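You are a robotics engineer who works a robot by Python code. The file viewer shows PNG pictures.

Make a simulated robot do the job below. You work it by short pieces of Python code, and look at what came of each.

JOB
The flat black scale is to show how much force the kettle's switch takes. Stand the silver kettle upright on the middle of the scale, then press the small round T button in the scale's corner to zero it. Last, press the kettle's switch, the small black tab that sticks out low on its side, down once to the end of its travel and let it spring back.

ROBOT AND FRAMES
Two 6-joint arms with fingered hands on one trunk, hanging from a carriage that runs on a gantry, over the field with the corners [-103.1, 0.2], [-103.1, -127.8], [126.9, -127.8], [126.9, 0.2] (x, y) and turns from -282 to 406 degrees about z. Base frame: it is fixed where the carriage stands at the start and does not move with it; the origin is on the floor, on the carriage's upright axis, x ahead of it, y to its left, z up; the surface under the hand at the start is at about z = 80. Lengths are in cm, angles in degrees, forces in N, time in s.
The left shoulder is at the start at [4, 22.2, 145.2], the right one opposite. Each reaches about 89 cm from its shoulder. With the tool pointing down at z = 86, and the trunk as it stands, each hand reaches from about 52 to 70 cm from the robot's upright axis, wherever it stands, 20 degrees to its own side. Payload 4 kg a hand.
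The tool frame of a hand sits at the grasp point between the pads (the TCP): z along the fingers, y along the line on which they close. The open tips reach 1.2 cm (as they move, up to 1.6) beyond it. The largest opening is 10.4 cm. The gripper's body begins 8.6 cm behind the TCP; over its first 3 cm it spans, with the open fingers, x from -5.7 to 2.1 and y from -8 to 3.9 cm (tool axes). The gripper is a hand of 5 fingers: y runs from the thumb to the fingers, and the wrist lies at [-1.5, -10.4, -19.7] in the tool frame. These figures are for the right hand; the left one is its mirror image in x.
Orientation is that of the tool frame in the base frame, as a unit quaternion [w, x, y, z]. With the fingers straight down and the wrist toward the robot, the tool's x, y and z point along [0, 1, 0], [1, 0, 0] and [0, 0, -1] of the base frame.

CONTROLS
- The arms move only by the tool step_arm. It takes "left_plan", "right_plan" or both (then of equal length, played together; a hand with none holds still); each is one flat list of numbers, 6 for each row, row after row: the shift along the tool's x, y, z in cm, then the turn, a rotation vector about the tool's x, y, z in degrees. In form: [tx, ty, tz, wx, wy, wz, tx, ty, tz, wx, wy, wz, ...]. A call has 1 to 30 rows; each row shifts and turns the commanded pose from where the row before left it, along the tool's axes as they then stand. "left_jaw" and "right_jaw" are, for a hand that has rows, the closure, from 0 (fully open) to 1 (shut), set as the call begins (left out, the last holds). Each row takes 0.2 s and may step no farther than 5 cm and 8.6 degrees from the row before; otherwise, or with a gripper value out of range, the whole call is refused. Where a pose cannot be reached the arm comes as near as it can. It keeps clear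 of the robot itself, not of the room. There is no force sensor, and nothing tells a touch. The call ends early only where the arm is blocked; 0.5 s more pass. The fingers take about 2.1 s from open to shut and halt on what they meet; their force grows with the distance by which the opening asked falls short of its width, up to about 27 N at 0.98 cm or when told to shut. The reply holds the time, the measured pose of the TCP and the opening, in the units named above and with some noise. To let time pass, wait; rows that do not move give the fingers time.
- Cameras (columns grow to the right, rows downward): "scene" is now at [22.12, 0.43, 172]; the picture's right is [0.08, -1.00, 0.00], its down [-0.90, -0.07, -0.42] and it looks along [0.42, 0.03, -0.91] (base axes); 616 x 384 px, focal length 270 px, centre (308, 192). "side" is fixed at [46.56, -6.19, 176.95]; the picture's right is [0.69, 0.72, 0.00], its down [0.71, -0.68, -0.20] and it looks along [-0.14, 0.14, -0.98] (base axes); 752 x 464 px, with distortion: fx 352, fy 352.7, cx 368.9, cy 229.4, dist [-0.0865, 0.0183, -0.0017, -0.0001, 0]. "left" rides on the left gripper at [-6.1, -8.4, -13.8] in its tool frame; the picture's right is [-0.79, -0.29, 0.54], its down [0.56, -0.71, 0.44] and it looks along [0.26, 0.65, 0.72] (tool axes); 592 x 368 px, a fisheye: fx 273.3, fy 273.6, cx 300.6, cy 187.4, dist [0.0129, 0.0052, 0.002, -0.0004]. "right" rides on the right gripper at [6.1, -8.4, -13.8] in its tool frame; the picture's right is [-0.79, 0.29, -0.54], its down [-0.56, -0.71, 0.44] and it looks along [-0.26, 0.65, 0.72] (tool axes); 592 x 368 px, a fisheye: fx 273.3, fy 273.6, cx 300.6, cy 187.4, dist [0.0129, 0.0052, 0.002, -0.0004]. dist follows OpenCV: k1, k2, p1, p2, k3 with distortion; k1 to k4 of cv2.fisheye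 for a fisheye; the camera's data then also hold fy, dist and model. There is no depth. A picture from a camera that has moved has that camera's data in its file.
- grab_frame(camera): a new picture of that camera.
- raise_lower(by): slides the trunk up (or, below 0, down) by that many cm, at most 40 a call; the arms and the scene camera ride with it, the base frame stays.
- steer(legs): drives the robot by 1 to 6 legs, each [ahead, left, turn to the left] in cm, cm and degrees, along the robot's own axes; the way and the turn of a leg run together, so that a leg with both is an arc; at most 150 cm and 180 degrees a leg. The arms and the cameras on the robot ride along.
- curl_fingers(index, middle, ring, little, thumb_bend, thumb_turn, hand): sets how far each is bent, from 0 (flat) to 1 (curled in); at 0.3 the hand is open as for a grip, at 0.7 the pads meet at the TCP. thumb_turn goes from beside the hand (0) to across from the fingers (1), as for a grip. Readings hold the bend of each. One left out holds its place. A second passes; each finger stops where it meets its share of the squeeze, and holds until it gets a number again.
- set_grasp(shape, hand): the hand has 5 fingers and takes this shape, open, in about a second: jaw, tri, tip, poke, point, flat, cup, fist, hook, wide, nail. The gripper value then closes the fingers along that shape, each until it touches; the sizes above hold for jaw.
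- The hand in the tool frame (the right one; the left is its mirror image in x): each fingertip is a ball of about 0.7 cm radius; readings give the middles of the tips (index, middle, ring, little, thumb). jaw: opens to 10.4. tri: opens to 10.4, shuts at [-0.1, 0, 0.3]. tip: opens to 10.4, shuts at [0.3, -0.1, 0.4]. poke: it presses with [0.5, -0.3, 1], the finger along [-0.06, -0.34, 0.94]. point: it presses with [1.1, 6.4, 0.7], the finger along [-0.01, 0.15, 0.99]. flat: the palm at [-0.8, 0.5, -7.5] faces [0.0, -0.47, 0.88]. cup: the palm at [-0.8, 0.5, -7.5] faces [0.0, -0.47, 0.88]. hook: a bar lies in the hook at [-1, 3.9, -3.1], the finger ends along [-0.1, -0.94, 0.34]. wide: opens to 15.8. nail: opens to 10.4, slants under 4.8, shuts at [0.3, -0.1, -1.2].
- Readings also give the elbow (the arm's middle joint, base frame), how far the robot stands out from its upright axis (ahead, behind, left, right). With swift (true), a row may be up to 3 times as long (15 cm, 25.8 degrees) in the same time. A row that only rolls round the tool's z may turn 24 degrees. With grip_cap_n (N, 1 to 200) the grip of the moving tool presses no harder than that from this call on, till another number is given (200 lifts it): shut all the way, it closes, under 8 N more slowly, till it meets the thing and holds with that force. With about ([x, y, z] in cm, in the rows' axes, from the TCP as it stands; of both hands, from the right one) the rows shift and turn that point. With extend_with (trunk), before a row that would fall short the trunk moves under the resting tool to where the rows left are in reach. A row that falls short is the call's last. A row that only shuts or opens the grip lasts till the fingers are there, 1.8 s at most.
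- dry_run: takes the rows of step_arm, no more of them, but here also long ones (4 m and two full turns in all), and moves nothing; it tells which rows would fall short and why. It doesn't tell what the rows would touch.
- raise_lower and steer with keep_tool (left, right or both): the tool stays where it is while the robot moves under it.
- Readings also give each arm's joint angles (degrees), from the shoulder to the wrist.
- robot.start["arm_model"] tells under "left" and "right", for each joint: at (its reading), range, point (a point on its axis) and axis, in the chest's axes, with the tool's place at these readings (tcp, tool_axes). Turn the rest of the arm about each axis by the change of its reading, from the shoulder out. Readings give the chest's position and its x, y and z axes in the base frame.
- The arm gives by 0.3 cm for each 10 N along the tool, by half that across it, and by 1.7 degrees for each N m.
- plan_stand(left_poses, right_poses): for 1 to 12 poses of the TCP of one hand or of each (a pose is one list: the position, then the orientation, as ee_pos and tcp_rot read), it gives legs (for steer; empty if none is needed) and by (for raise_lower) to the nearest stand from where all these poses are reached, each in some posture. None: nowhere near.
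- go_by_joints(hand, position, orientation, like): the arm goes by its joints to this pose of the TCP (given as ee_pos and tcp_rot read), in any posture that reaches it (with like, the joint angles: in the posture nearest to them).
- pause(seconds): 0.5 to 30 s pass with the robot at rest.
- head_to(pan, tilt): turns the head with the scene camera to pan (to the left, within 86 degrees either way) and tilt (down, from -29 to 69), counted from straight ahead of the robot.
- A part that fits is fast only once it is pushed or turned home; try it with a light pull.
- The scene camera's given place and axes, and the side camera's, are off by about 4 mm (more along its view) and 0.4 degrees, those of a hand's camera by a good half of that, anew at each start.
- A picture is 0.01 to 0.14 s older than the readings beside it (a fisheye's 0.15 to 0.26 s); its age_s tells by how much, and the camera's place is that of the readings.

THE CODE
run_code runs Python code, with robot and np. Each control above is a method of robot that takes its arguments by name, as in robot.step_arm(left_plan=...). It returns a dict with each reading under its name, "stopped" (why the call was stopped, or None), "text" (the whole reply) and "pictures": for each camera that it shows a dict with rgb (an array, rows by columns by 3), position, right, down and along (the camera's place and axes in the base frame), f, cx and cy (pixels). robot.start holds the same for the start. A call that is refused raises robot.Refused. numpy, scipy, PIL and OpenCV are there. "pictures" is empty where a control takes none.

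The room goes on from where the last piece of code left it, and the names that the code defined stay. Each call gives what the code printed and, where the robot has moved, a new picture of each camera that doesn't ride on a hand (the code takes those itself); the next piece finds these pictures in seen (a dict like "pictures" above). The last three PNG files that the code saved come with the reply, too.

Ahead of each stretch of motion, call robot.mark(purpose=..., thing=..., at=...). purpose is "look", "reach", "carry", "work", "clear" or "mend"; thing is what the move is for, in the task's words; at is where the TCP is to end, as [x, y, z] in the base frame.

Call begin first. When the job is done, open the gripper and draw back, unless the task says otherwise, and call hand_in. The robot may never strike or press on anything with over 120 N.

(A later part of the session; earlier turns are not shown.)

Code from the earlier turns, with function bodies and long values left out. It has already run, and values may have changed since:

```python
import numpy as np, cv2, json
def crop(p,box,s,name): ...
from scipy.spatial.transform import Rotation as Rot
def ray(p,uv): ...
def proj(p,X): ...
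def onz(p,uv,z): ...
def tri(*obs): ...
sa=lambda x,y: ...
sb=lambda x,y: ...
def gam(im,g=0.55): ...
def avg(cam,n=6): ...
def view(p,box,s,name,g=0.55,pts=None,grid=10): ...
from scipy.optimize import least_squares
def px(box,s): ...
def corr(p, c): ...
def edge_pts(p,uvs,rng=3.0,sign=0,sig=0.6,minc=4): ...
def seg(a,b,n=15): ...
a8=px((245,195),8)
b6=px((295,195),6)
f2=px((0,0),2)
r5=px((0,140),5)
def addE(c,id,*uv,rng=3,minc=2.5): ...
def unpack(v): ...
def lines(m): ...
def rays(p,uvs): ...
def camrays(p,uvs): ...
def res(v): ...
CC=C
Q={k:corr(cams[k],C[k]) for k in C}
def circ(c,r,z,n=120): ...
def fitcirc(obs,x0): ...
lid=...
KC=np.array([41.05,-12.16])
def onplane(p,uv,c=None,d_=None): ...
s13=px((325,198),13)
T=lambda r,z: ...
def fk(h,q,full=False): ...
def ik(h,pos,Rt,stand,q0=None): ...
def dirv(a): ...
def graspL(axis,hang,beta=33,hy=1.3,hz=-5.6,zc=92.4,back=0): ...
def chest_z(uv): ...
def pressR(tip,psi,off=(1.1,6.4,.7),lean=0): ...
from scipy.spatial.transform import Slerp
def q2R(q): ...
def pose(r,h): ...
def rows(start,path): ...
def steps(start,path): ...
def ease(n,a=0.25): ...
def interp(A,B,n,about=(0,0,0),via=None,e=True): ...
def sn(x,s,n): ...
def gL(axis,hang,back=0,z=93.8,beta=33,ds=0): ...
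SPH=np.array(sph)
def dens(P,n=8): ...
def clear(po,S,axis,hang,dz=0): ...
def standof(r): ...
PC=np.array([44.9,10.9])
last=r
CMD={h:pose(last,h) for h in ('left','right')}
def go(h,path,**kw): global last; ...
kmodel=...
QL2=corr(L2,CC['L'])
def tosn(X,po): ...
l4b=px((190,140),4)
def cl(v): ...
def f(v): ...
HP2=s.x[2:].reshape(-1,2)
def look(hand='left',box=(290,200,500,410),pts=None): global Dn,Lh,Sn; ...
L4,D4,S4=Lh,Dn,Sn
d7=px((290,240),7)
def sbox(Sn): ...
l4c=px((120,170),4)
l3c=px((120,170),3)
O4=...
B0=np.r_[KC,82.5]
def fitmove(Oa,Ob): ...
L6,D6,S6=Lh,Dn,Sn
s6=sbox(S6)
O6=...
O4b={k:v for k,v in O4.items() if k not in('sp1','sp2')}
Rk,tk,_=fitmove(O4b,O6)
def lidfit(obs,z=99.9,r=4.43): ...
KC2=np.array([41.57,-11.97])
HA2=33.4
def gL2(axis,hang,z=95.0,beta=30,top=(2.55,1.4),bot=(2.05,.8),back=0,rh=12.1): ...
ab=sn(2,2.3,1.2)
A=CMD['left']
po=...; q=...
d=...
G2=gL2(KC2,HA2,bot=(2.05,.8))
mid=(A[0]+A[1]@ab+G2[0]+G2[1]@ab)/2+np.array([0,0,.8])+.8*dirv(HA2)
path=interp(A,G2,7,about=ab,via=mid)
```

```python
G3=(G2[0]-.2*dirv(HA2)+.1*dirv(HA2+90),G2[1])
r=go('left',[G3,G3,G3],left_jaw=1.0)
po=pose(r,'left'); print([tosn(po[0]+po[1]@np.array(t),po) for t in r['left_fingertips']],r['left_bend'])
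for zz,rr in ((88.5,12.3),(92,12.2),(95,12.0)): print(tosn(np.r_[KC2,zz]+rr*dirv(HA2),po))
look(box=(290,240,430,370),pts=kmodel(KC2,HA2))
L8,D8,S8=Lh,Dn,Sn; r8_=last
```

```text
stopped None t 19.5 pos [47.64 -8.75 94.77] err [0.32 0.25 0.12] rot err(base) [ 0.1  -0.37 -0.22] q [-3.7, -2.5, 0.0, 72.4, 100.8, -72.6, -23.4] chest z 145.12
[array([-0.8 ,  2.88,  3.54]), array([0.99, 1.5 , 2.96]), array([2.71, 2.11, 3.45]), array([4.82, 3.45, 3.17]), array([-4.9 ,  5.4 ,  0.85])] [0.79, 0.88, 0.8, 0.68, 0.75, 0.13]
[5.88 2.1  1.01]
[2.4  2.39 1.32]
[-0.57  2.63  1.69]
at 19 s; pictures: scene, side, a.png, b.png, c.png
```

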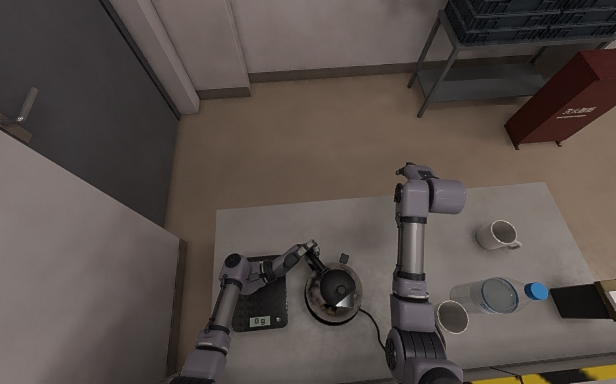

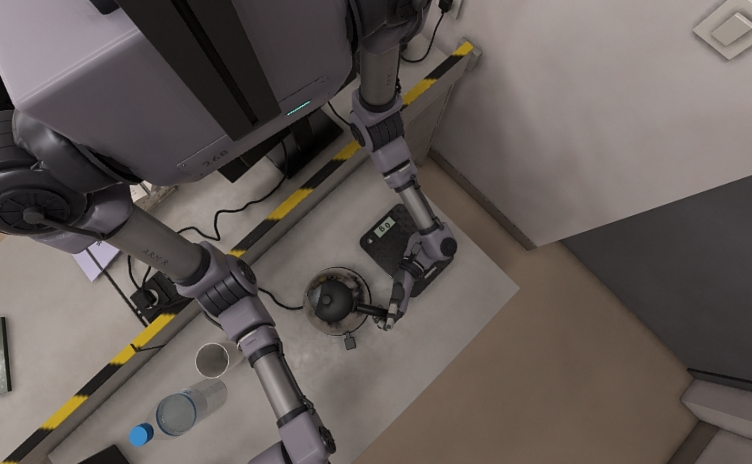

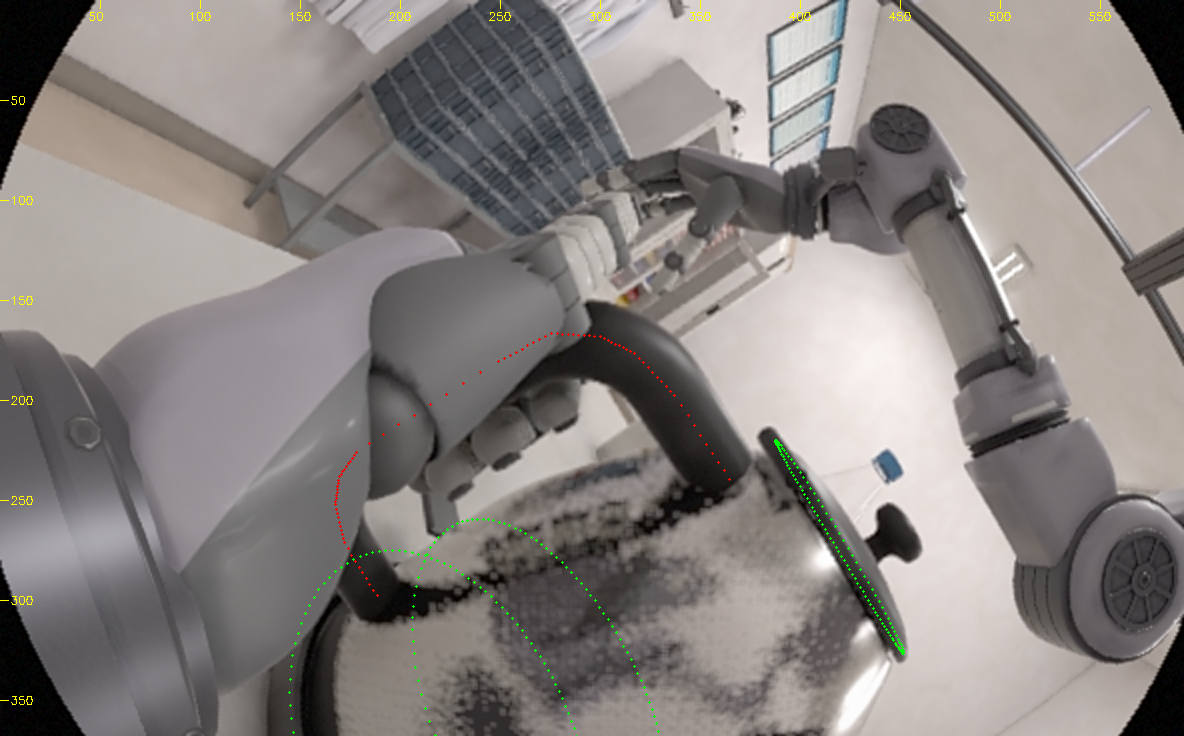

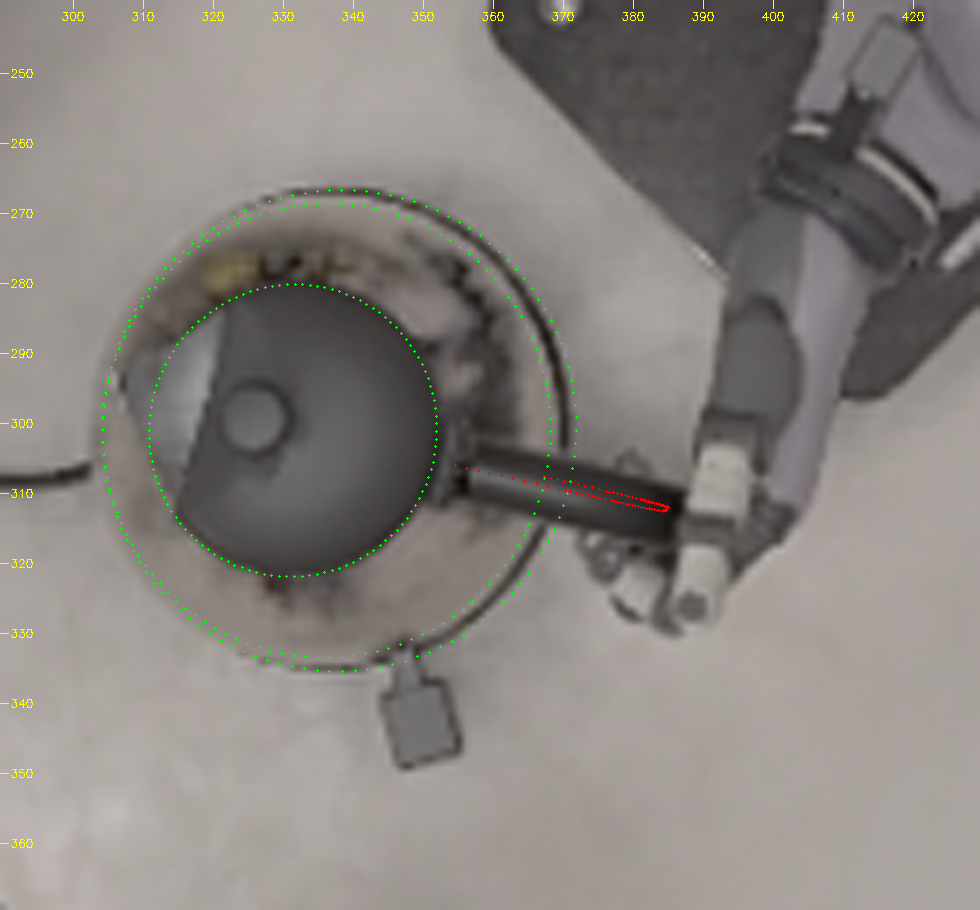

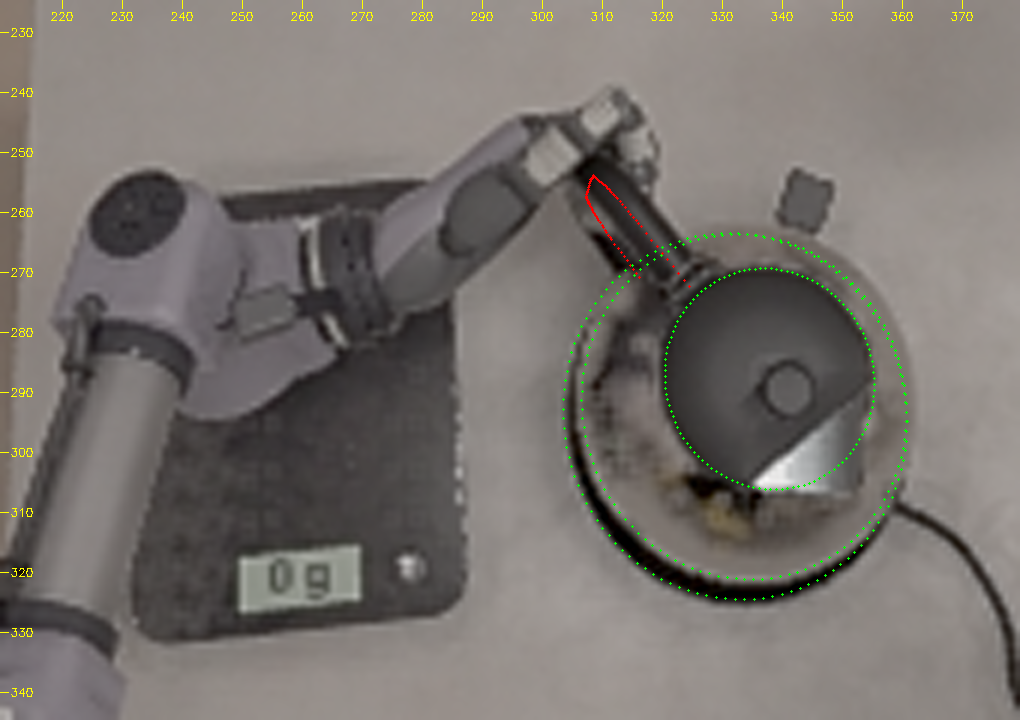

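```python
robot.mark(purpose='carry',thing='silver kettle',at=[51.0,14.0,94.3])
up=(G3[0]+np.array([0,0,3.5]),G3[1])
r=go('left',interp(G3,up,8))
po=pose(r,'left'); print([tosn(po[0]+po[1]@np.array(t),po) for t in r['left_fingertips']],r['left_bend'])
look(box=(290,240,430,370),pts=kmodel(KC2,HA2,3.5))
L9,D9,S9=Lh,Dn,Sn; r9_=last
```

```text
stopped None t 21.7 pos [47.33 -8.97 98.31] err [0.01 0.03 0.16] rot err(base) [-0.58 -0.48  0.19] q [-7.7, -3.4, 0.0, 83.5, 98.4, -71.4, -16.1] chest z 145.12
[array([-0.61,  0.57,  3.28]), array([ 1.05, -0.12,  2.32]), array([2.62, 0.41, 2.51]), array([4.58, 2.37, 2.84]), array([-3.84,  5.67,  0.4 ])] [0.91, 0.98, 0.92, 0.75, 0.82, 0.14]
at 22 s; pictures: scene, side, a.png, b.png, c.png
```

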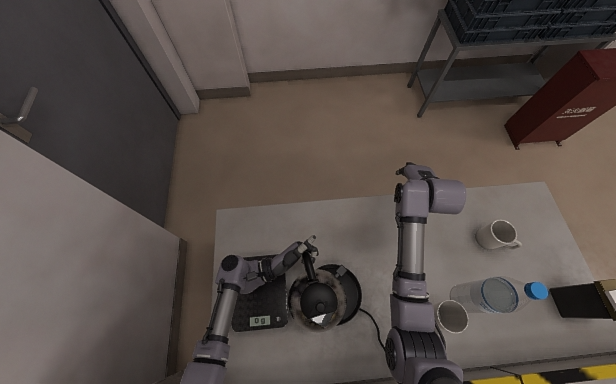

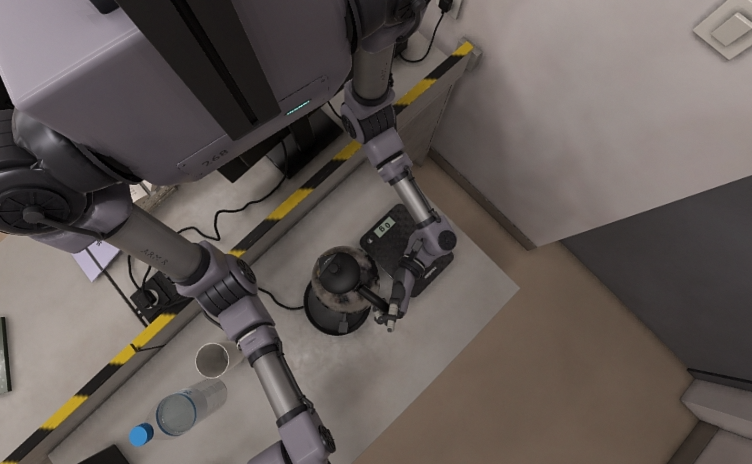

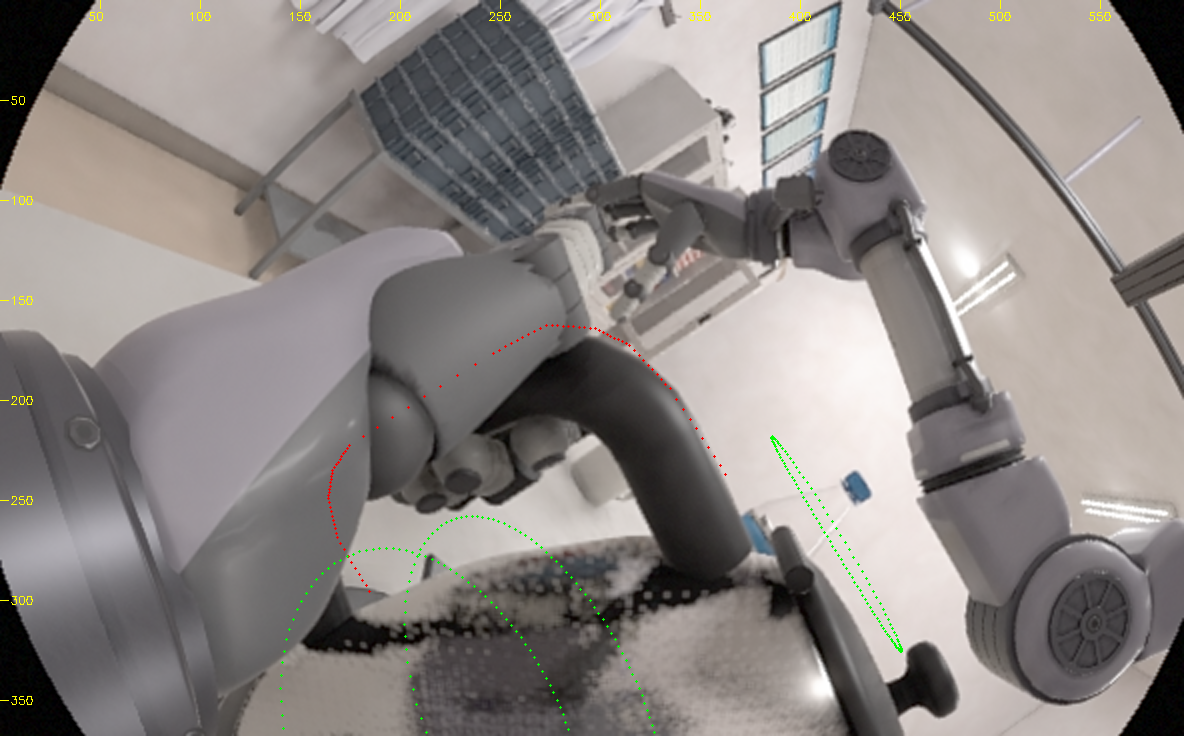

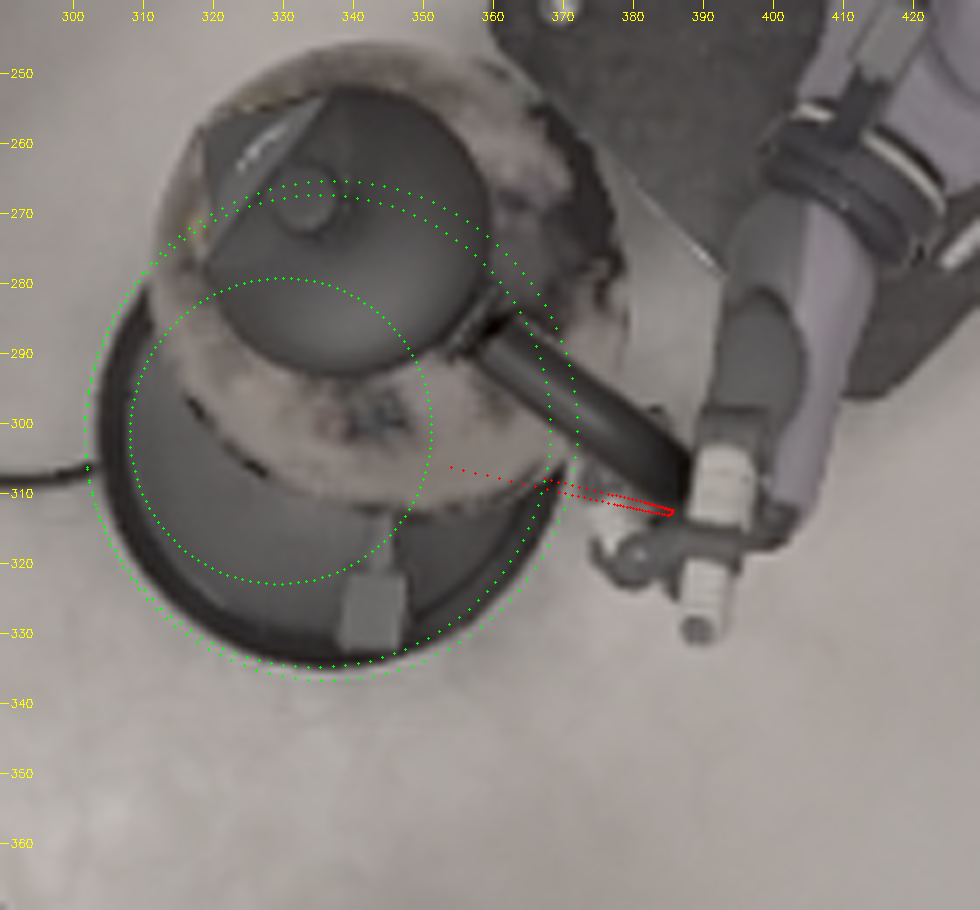

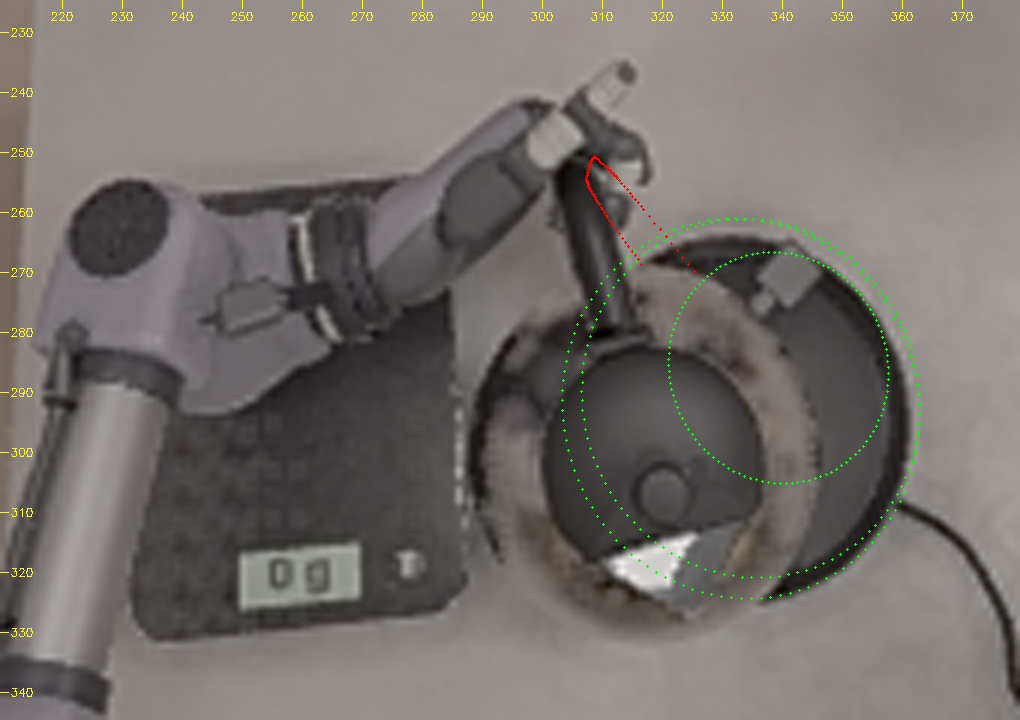

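```python
view(L9,(120,150,500,368),3,'a.png',grid=20,g=0.5)
view(D9,(305,240,395,340),10,'b.png',g=0.45)
view(S9,(280,255,365,340),12,'c.png',g=0.45)
```

```text
at 22 s; pictures: a.png, b.png, c.png
```

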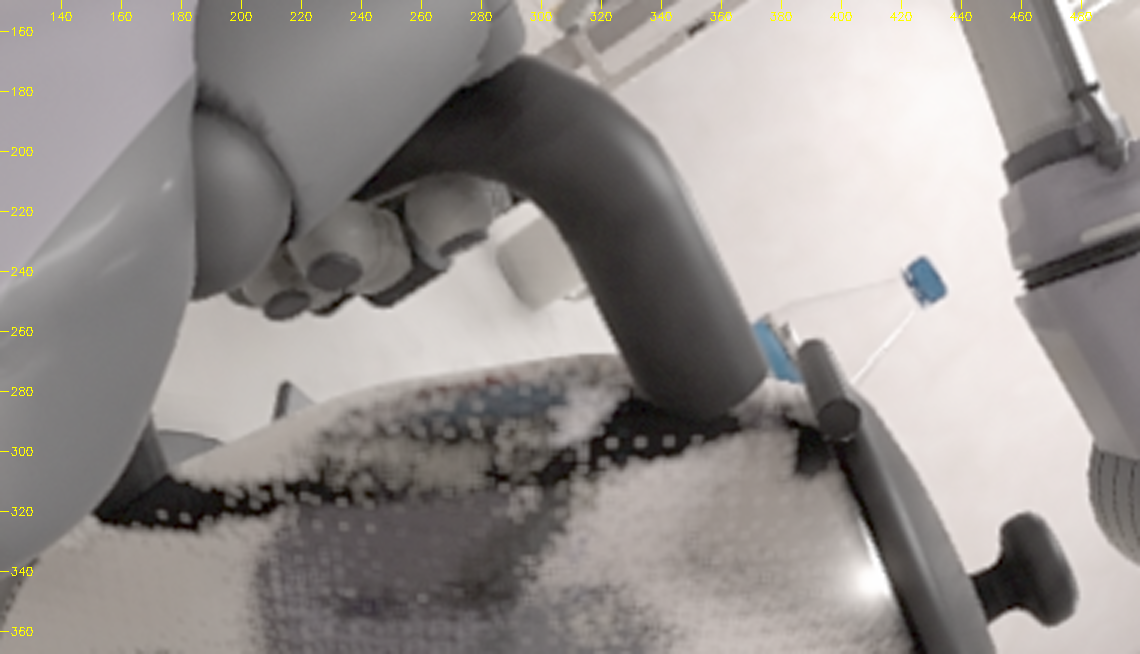

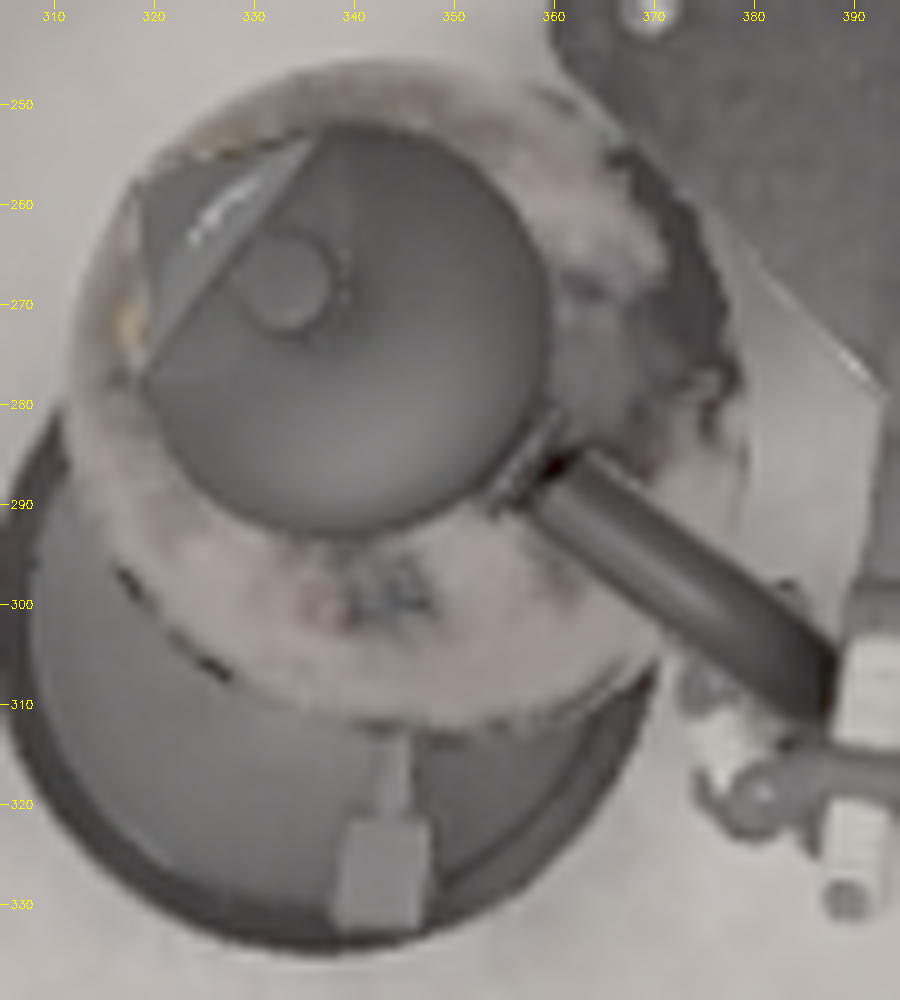

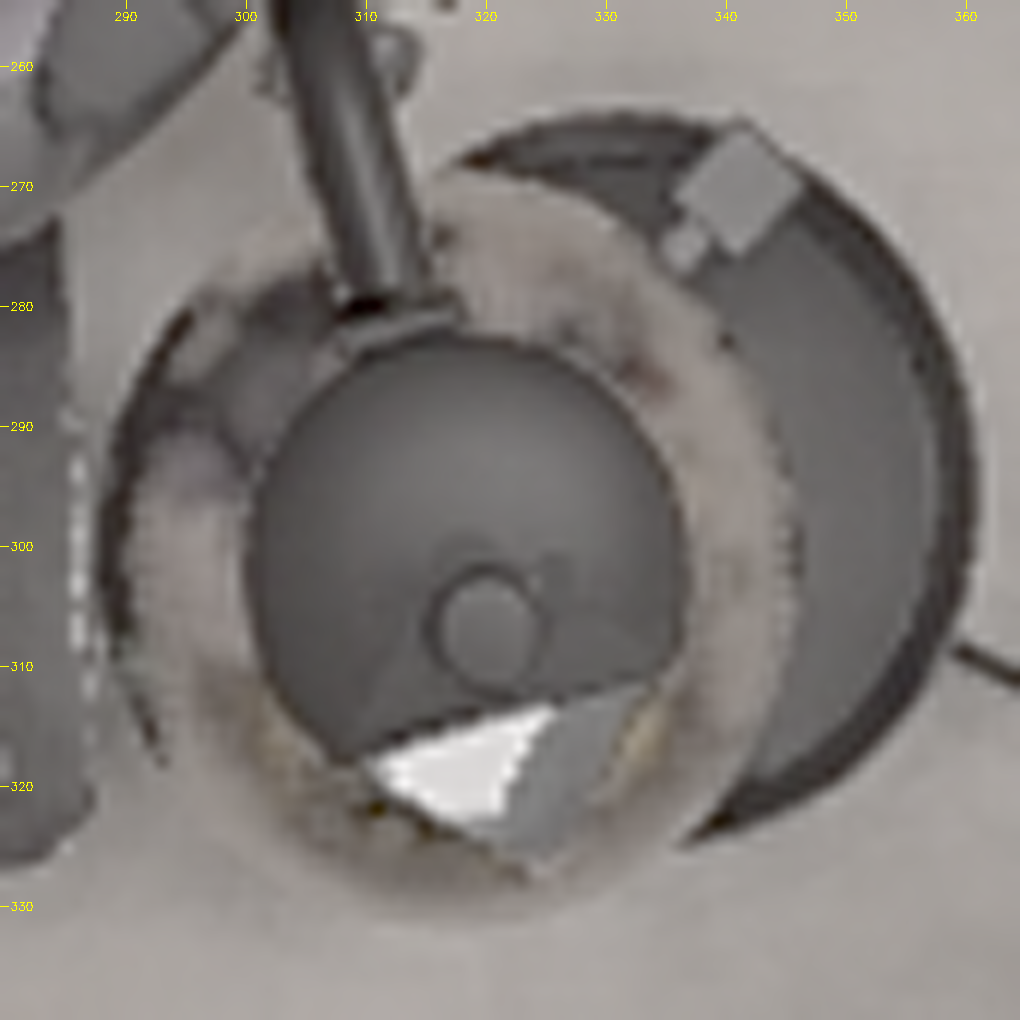

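```python
l3d=px((120,150),3); d10=px((305,240),10); s12=px((280,255),12)
ST={
'0':dict(pts={'knob':[(Q['D'],b6(172,617)),(Q['S'],s13(475,603)),(QL2,l4b(1250,757))],'t1':[(Q['D'],b6(300,927)),(Q['S'],a8(1005,245)),(Q['R'],r5(730,803))],'t2':[(Q['D'],b6(243,930)),(Q['S'],a8(1048,280)),(Q['R'],r5(779,913))],
   't3':[(Q['D'],b6(240,862)),(Q['R'],r5(661,965))],'t4':[(Q['D'],b6(295,860)),(Q['R'],r5(608,851))],'hN':[(QL2,l4b(1097,727))]},
   lid=[(Q[c],uv) for c,uv in lid],bar=[(Q['D'],b6(375,697)),(Q['D'],b6(470,742)),(Q['S'],s13(300,300))],x0=[0,0,22.3,41.05,-12.16,82.5],up=True),
'4':dict(pts={k:O4[k] for k in ('knob','t1','t2')}|{'hN':[(L4,l3c(870,250))],'hF':[(L4,l3c(826,163))],'t3':[(D4,d7(318,692))],'t4':[(D4,d7(386,684))]},
   lid=[(D4,d7(*p)) for p in [(290,275),(380,315),(424,420),(390,520),(280,567),(190,535)]],bar=[(D4,d7(475,501)),(D4,d7(580,552))],x0=[0,0,22.3,41.05,-12.16,82.5],up=True),
'6':dict(pts={k:O6[k] for k in ('t1','t2')}|{'knob':[(D6,d7(257,420)),(S6,s6(787,387)),(L6,l4c(1300,495))],'hN':[(L6,l4c(1047,475))],'hF':[(L6,l4c(990,318))]},
   lid=[(D6,d7(*p)) for p in [(300,280),(390,320),(437,420),(410,520),(300,574),(220,553)]],bar=[(D6,d7(490,481)),(D6,d7(610,507))],x0=[0,0,33.4,41.5,-12,82.5],up=True),
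'9':dict(pts={'knob':[(D9,d10(285,283)),(S9,s12(489,630)),(L9,l3d(1049,565))],'t1':[(D9,d10(424,928)),(S9,s12(742,123))],'t2':[(D9,d10(331,925)),(S9,s12(805,186))],
   't3':[(D9,d10(343,820)),(S9,s12(738,258))],'t4':[(D9,d10(434,822)),(S9,s12(675,196))],'hN':[(L9,l3d(839,418))],'hF':[(L9,l3d(813,350))]},
   lid=[(D9,d10(*p)) for p in [(350,123),(470,160),(540,250),(550,330),(440,515),(340,541),(240,515),(165,440)]]+[(S9,s12(*p)) for p in [(246,560),(275,440),(470,333),(600,375),(680,500),(688,610),(280,700)]],
   bar=[(D9,d10(590,510)),(D9,d10(730,615)),(S9,s12(372,250)),(S9,s12(345,120))],x0=[0,0,9,41,-6,85],up=False)}
def Rof(v): return Rot.from_rotvec(np.radians([v[0],v[1],0])).as_matrix()@Rot.from_euler('z',v[2],degrees=True).as_matrix()
KP0={'knob':[-1,0,19.9],'t1':[7.2,-10.4,2],'t2':[5.2,-11.5,2],'t3':[4,-9,2],'t4':[6,-8,2],'hN':[4.9,1.3,17.2],'hF':[4.9,-1.3,17.2]}
def stres(st,v,KP,lidz,lidr):
    Rm=Rof(v);t=np.array(v[3:6]);r=[]
    for n,ob in st['pts'].items():
        for p,uv in ob: r+=list((proj(p,t+Rm@KP[n])[0]-uv)/(2.0 if p.get('model')=='fisheye' else .5))
    for p,uv in st.get('lid',[]):
        o,d=ray(p,uv);o=Rm.T@(o-t);d=Rm.T@d;X=o+d*(lidz-o[2])/d[2];r.append((np.hypot(*X[:2])-lidr)/.12)
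    for p,uv in st.get('bar',[]):
        o,d=ray(p,uv);o=Rm.T@(o-t);d=Rm.T@d;X=o+d*(15.5-o[2])/d[2];r.append(X[1]/.12)
    if st['up']: r+=[v[0]/.1,v[1]/.1,(v[5]-st['x0'][5])/.1]
    return r
def f(v):
    KP=dict(zip(KP0,v[:21].reshape(-1,3))); r=[]
    for i,s in enumerate(ST.values()): r+=stres(s,v[23+6*i:29+6*i],KP,v[21],v[22])
    r+=[(KP['t1'][2]-KP['t2'][2])/.05,(KP['t3'][2]-KP['t4'][2])/.05,(KP['t1'][2]-KP['t4'][2])/.4,(KP['hN'][1]+KP['hF'][1])/.3,(KP['hN'][0]-KP['hF'][0])/.1,(KP['hN'][2]-KP['hF'][2])/.1]
    return np.array(r)
s=least_squares(f,np.r_[np.array(list(KP0.values())).ravel(),17.4,4.43,np.concatenate([q['x0'] for q in ST.values()])],loss='soft_l1')
sd=np.sqrt(np.diag(np.linalg.inv(s.jac.T@s.jac)))
KP=dict(zip(KP0,s.x[:21].reshape(-1,3))); LIDZ,LIDR=s.x[21:23]; print(KP,LIDZ,LIDR,np.sqrt(np.mean(s.fun**2)),sd[3:15])
for i,k in enumerate(ST): print(k,s.x[23+6*i:29+6*i],sd[23+6*i:29+6*i])
v9=s.x[-6:]; R9=Rof(v9); t9=v9[3:]
rim=np.array([t9+R9@(7.7*dirv(a)) for a in range(0,360,30)]); print(rim[:,2])
po=pose(last,'left')
for zz,rr in ((88.5,12.3),(92,12.2),(95,12.0)): print(tosn(t9+R9@[rr,0,zz-82.5],po))
```

```text
{'knob': array([-1.04, -0.04, 19.72]), 't1': array([  7.28, -10.39,   1.53]), 't2': array([  5.24, -11.57,   1.53]), 't3': array([ 3.9 , -9.18,  1.36]), 't4': array([ 5.94, -8.  ,  1.36]), 'hN': array([ 4.92,  1.47, 17.32]), 'hF': array([ 4.94, -1.34, 17.33])} 17.615957904169335 4.446865417417638 0.6231929292822378 [0.11 0.1  0.37 0.12 0.1  0.37 0.12 0.12 0.49 0.12 0.1  0.49]
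0 [  0.     0.01  22.17  41.   -12.12  82.48] [0.1  0.1  0.56 0.05 0.05 0.08]
4 [  0.     0.01  22.47  41.08 -12.05  82.49] [0.1  0.1  0.55 0.06 0.06 0.08]
6 [  0.    -0.02  32.07  41.63 -11.84  82.54] [0.1  0.1  0.58 0.06 0.07 0.08]
9 [-0.23 -5.7  10.44 40.24 -6.68 84.31] [0.4  0.53 0.55 0.15 0.12 0.11]
[85.05 84.87 84.53 84.14 83.79 83.58 83.56 83.74 84.08 84.48 84.83 85.04]
[6.29 1.31 0.24]
[2.84 1.38 0.83]
[-0.1   1.39  1.43]
at 22 s; pictures: none, as the robot has not moved
```

```python
def handfor(kp,kR,kpose,hpose):
    Rrel=kpose[1].T@hpose[1]; prel=kpose[1].T@(hpose[0]-kpose[0]); return np.array(kp)+kR@prel,kR@Rrel
Rz=lambda a:Rot.from_euler('z',a,degrees=True).as_matrix()
A=CMD['left']; K9=(t9,R9)
PC=np.array([44.9,10.9]); YAW=12
B=handfor([*PC,85.7],Rz(YAW),K9,A)
kin=A[1].T@(t9-A[0])
n=16; ts=ease(n); sl=Slerp([0,1],Rot.from_matrix([A[1],B[1]]))
P0=t9; P1=t9+[0,0,4.2]; P2=np.r_[PC,87.6]+[-.5,-4,0]; P3=np.r_[PC,85.7]
path=[]
for t in ts:
    t=min(t,1); c=(1-t)**3*P0+3*t*(1-t)**2*P1+3*t*t*(1-t)*P2+t**3*P3; Rm=sl(min(1,t*1.8)).as_matrix(); path.append((c-Rm@kin,Rm))
print([ (p[0]+p[1]@kin).round(1).tolist() for p in path]); print(steps(A,path))
d=robot.dry_run(left_plan=rows(A,path+[(B[0]-[0,0,4],B[1])])); print(d['text'])
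if 'short' not in d['text']:
    r=go('left',path)
    po=pose(r,'left'); print([tosn(po[0]+po[1]@np.array(t),po) for t in r['left_fingertips']],r['left_bend'])
    Lh=corr(avg('left',4),CC['L']); Dn=corr(avg('side',4),CC['D']); Sn=corr(avg('scene',4),CC['S'])
    L10,D10,S10=Lh,Dn,Sn; r10_=last
    def kpts(t,Rm):
        return [((255,0,0),np.array([t+Rm@x for x in KP.values()])),((0,255,0),circ((0,0),LIDR,LIDZ,60)@Rm.T+t)]
    pts=kpts(np.r_[PC,85.7],Rz(YAW))
    view(Lh,(120,150,500,368),3,'a.png',grid=20,g=0.5,pts=pts)
    view(Dn,(355,195,475,305),9,'b.png',g=0.45,pts=pts)
    view(Sn,(215,235,305,335),11,'c.png',g=0.45,pts=pts)
```

```text
[[40.2, -6.7, 84.5], [40.3, -6.6, 84.9], [40.4, -6.3, 85.4], [40.6, -5.5, 86.1], [40.9, -4.4, 86.6], [41.4, -2.9, 87.0], [41.9, -1.2, 87.2], [42.4, 0.6, 87.3], [42.9, 2.5, 87.3], [43.4, 4.4, 87.1], [43.9, 6.3, 86.9], [44.3, 8.0, 86.6], [44.6, 9.4, 86.3], [44.8, 10.3, 86.0], [44.9, 10.7, 85.8], [44.9, 10.9, 85.7]]
(array([0.16, 0.38, 0.64, 1.03, 1.37, 1.63, 1.85, 2.  , 2.05, 1.99, 1.92,
       1.79, 1.47, 0.93, 0.51, 0.19]), array([0.15, 0.36, 0.58, 0.79, 0.86, 0.86, 0.86, 0.86, 0.59, 0.  , 0.  ,
       0.  , 0.  , 0.  , 0.  , 0.  ]))
every row is in reach
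left fingertips at the last pose, as now bent (base frame): [[54.8, 13.0, 94.8], [55.1, 14.0, 93.1], [55.1, 13.3, 91.4], [55.7, 11.4, 89.6], [60.5, 11.0, 97.8]]
stopped None t 26.2 pos [53.52  8.87 98.79] err [0.14 0.11 0.02] rot err(base) [-0.32 -0.14  0.01] q [-2.9, 20.5, 0.0, 74.4, 121.3, -75.3, -12.5] chest z 145.12
[array([-0.62, -1.06,  2.58]), array([ 0.94, -1.11,  1.46]), array([ 2.62, -0.53,  1.93]), array([4.59, 1.69, 2.12]), array([-4.91,  5.38,  0.84])] [1.0, 1.0, 0.99, 0.8, 0.77, 0.13]
at 26 s; pictures: scene, side, a.png, b.png, c.png
```

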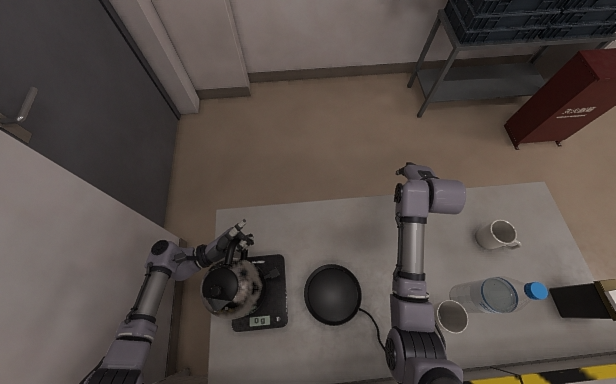

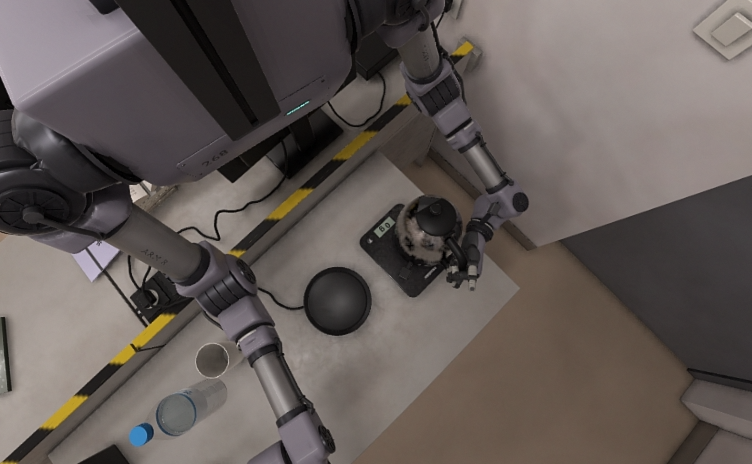

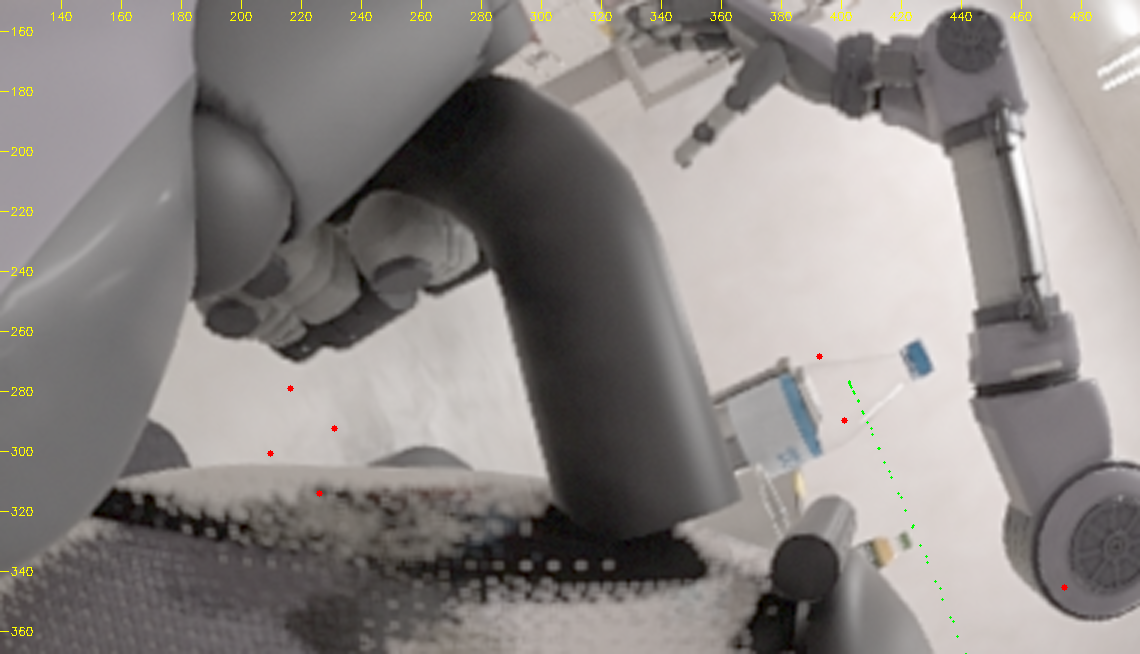

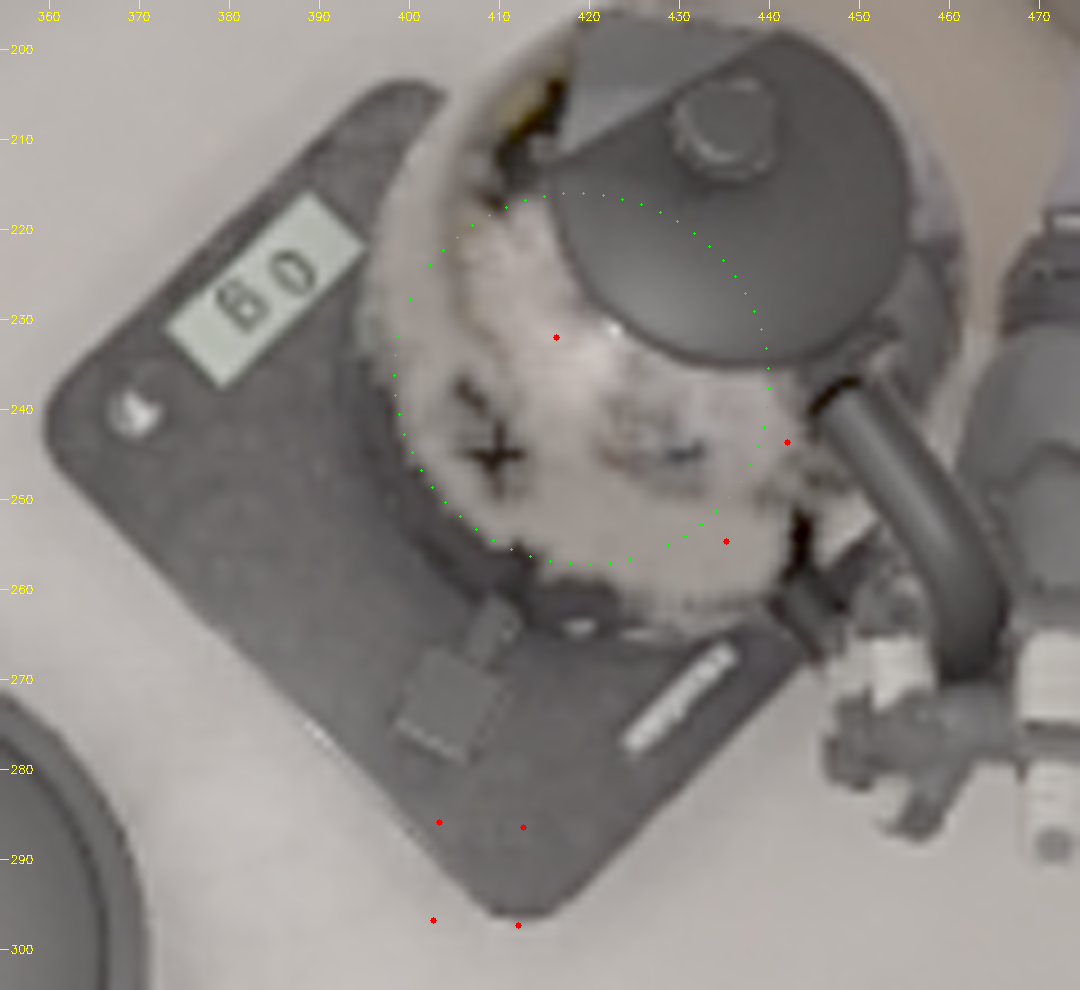

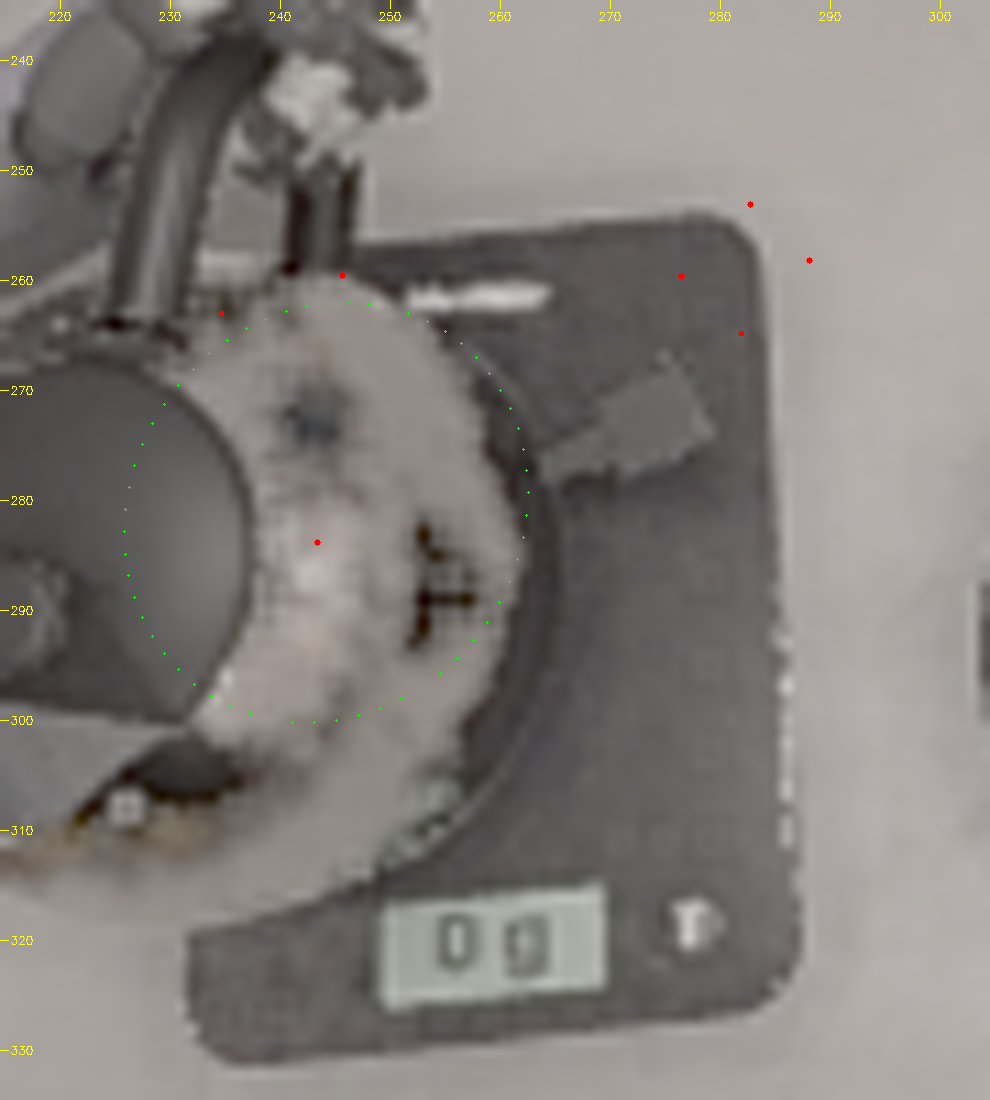

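```python
view(D10,(385,185,485,290),10,'b.png',g=0.4)
view(S10,(195,232,290,325),11,'c.png',g=0.4)
view(L10,(0,0,592,368),2,'a.png',grid=50,g=0.55)
```

```text
at 26 s; pictures: b.png, c.png, a.png
```

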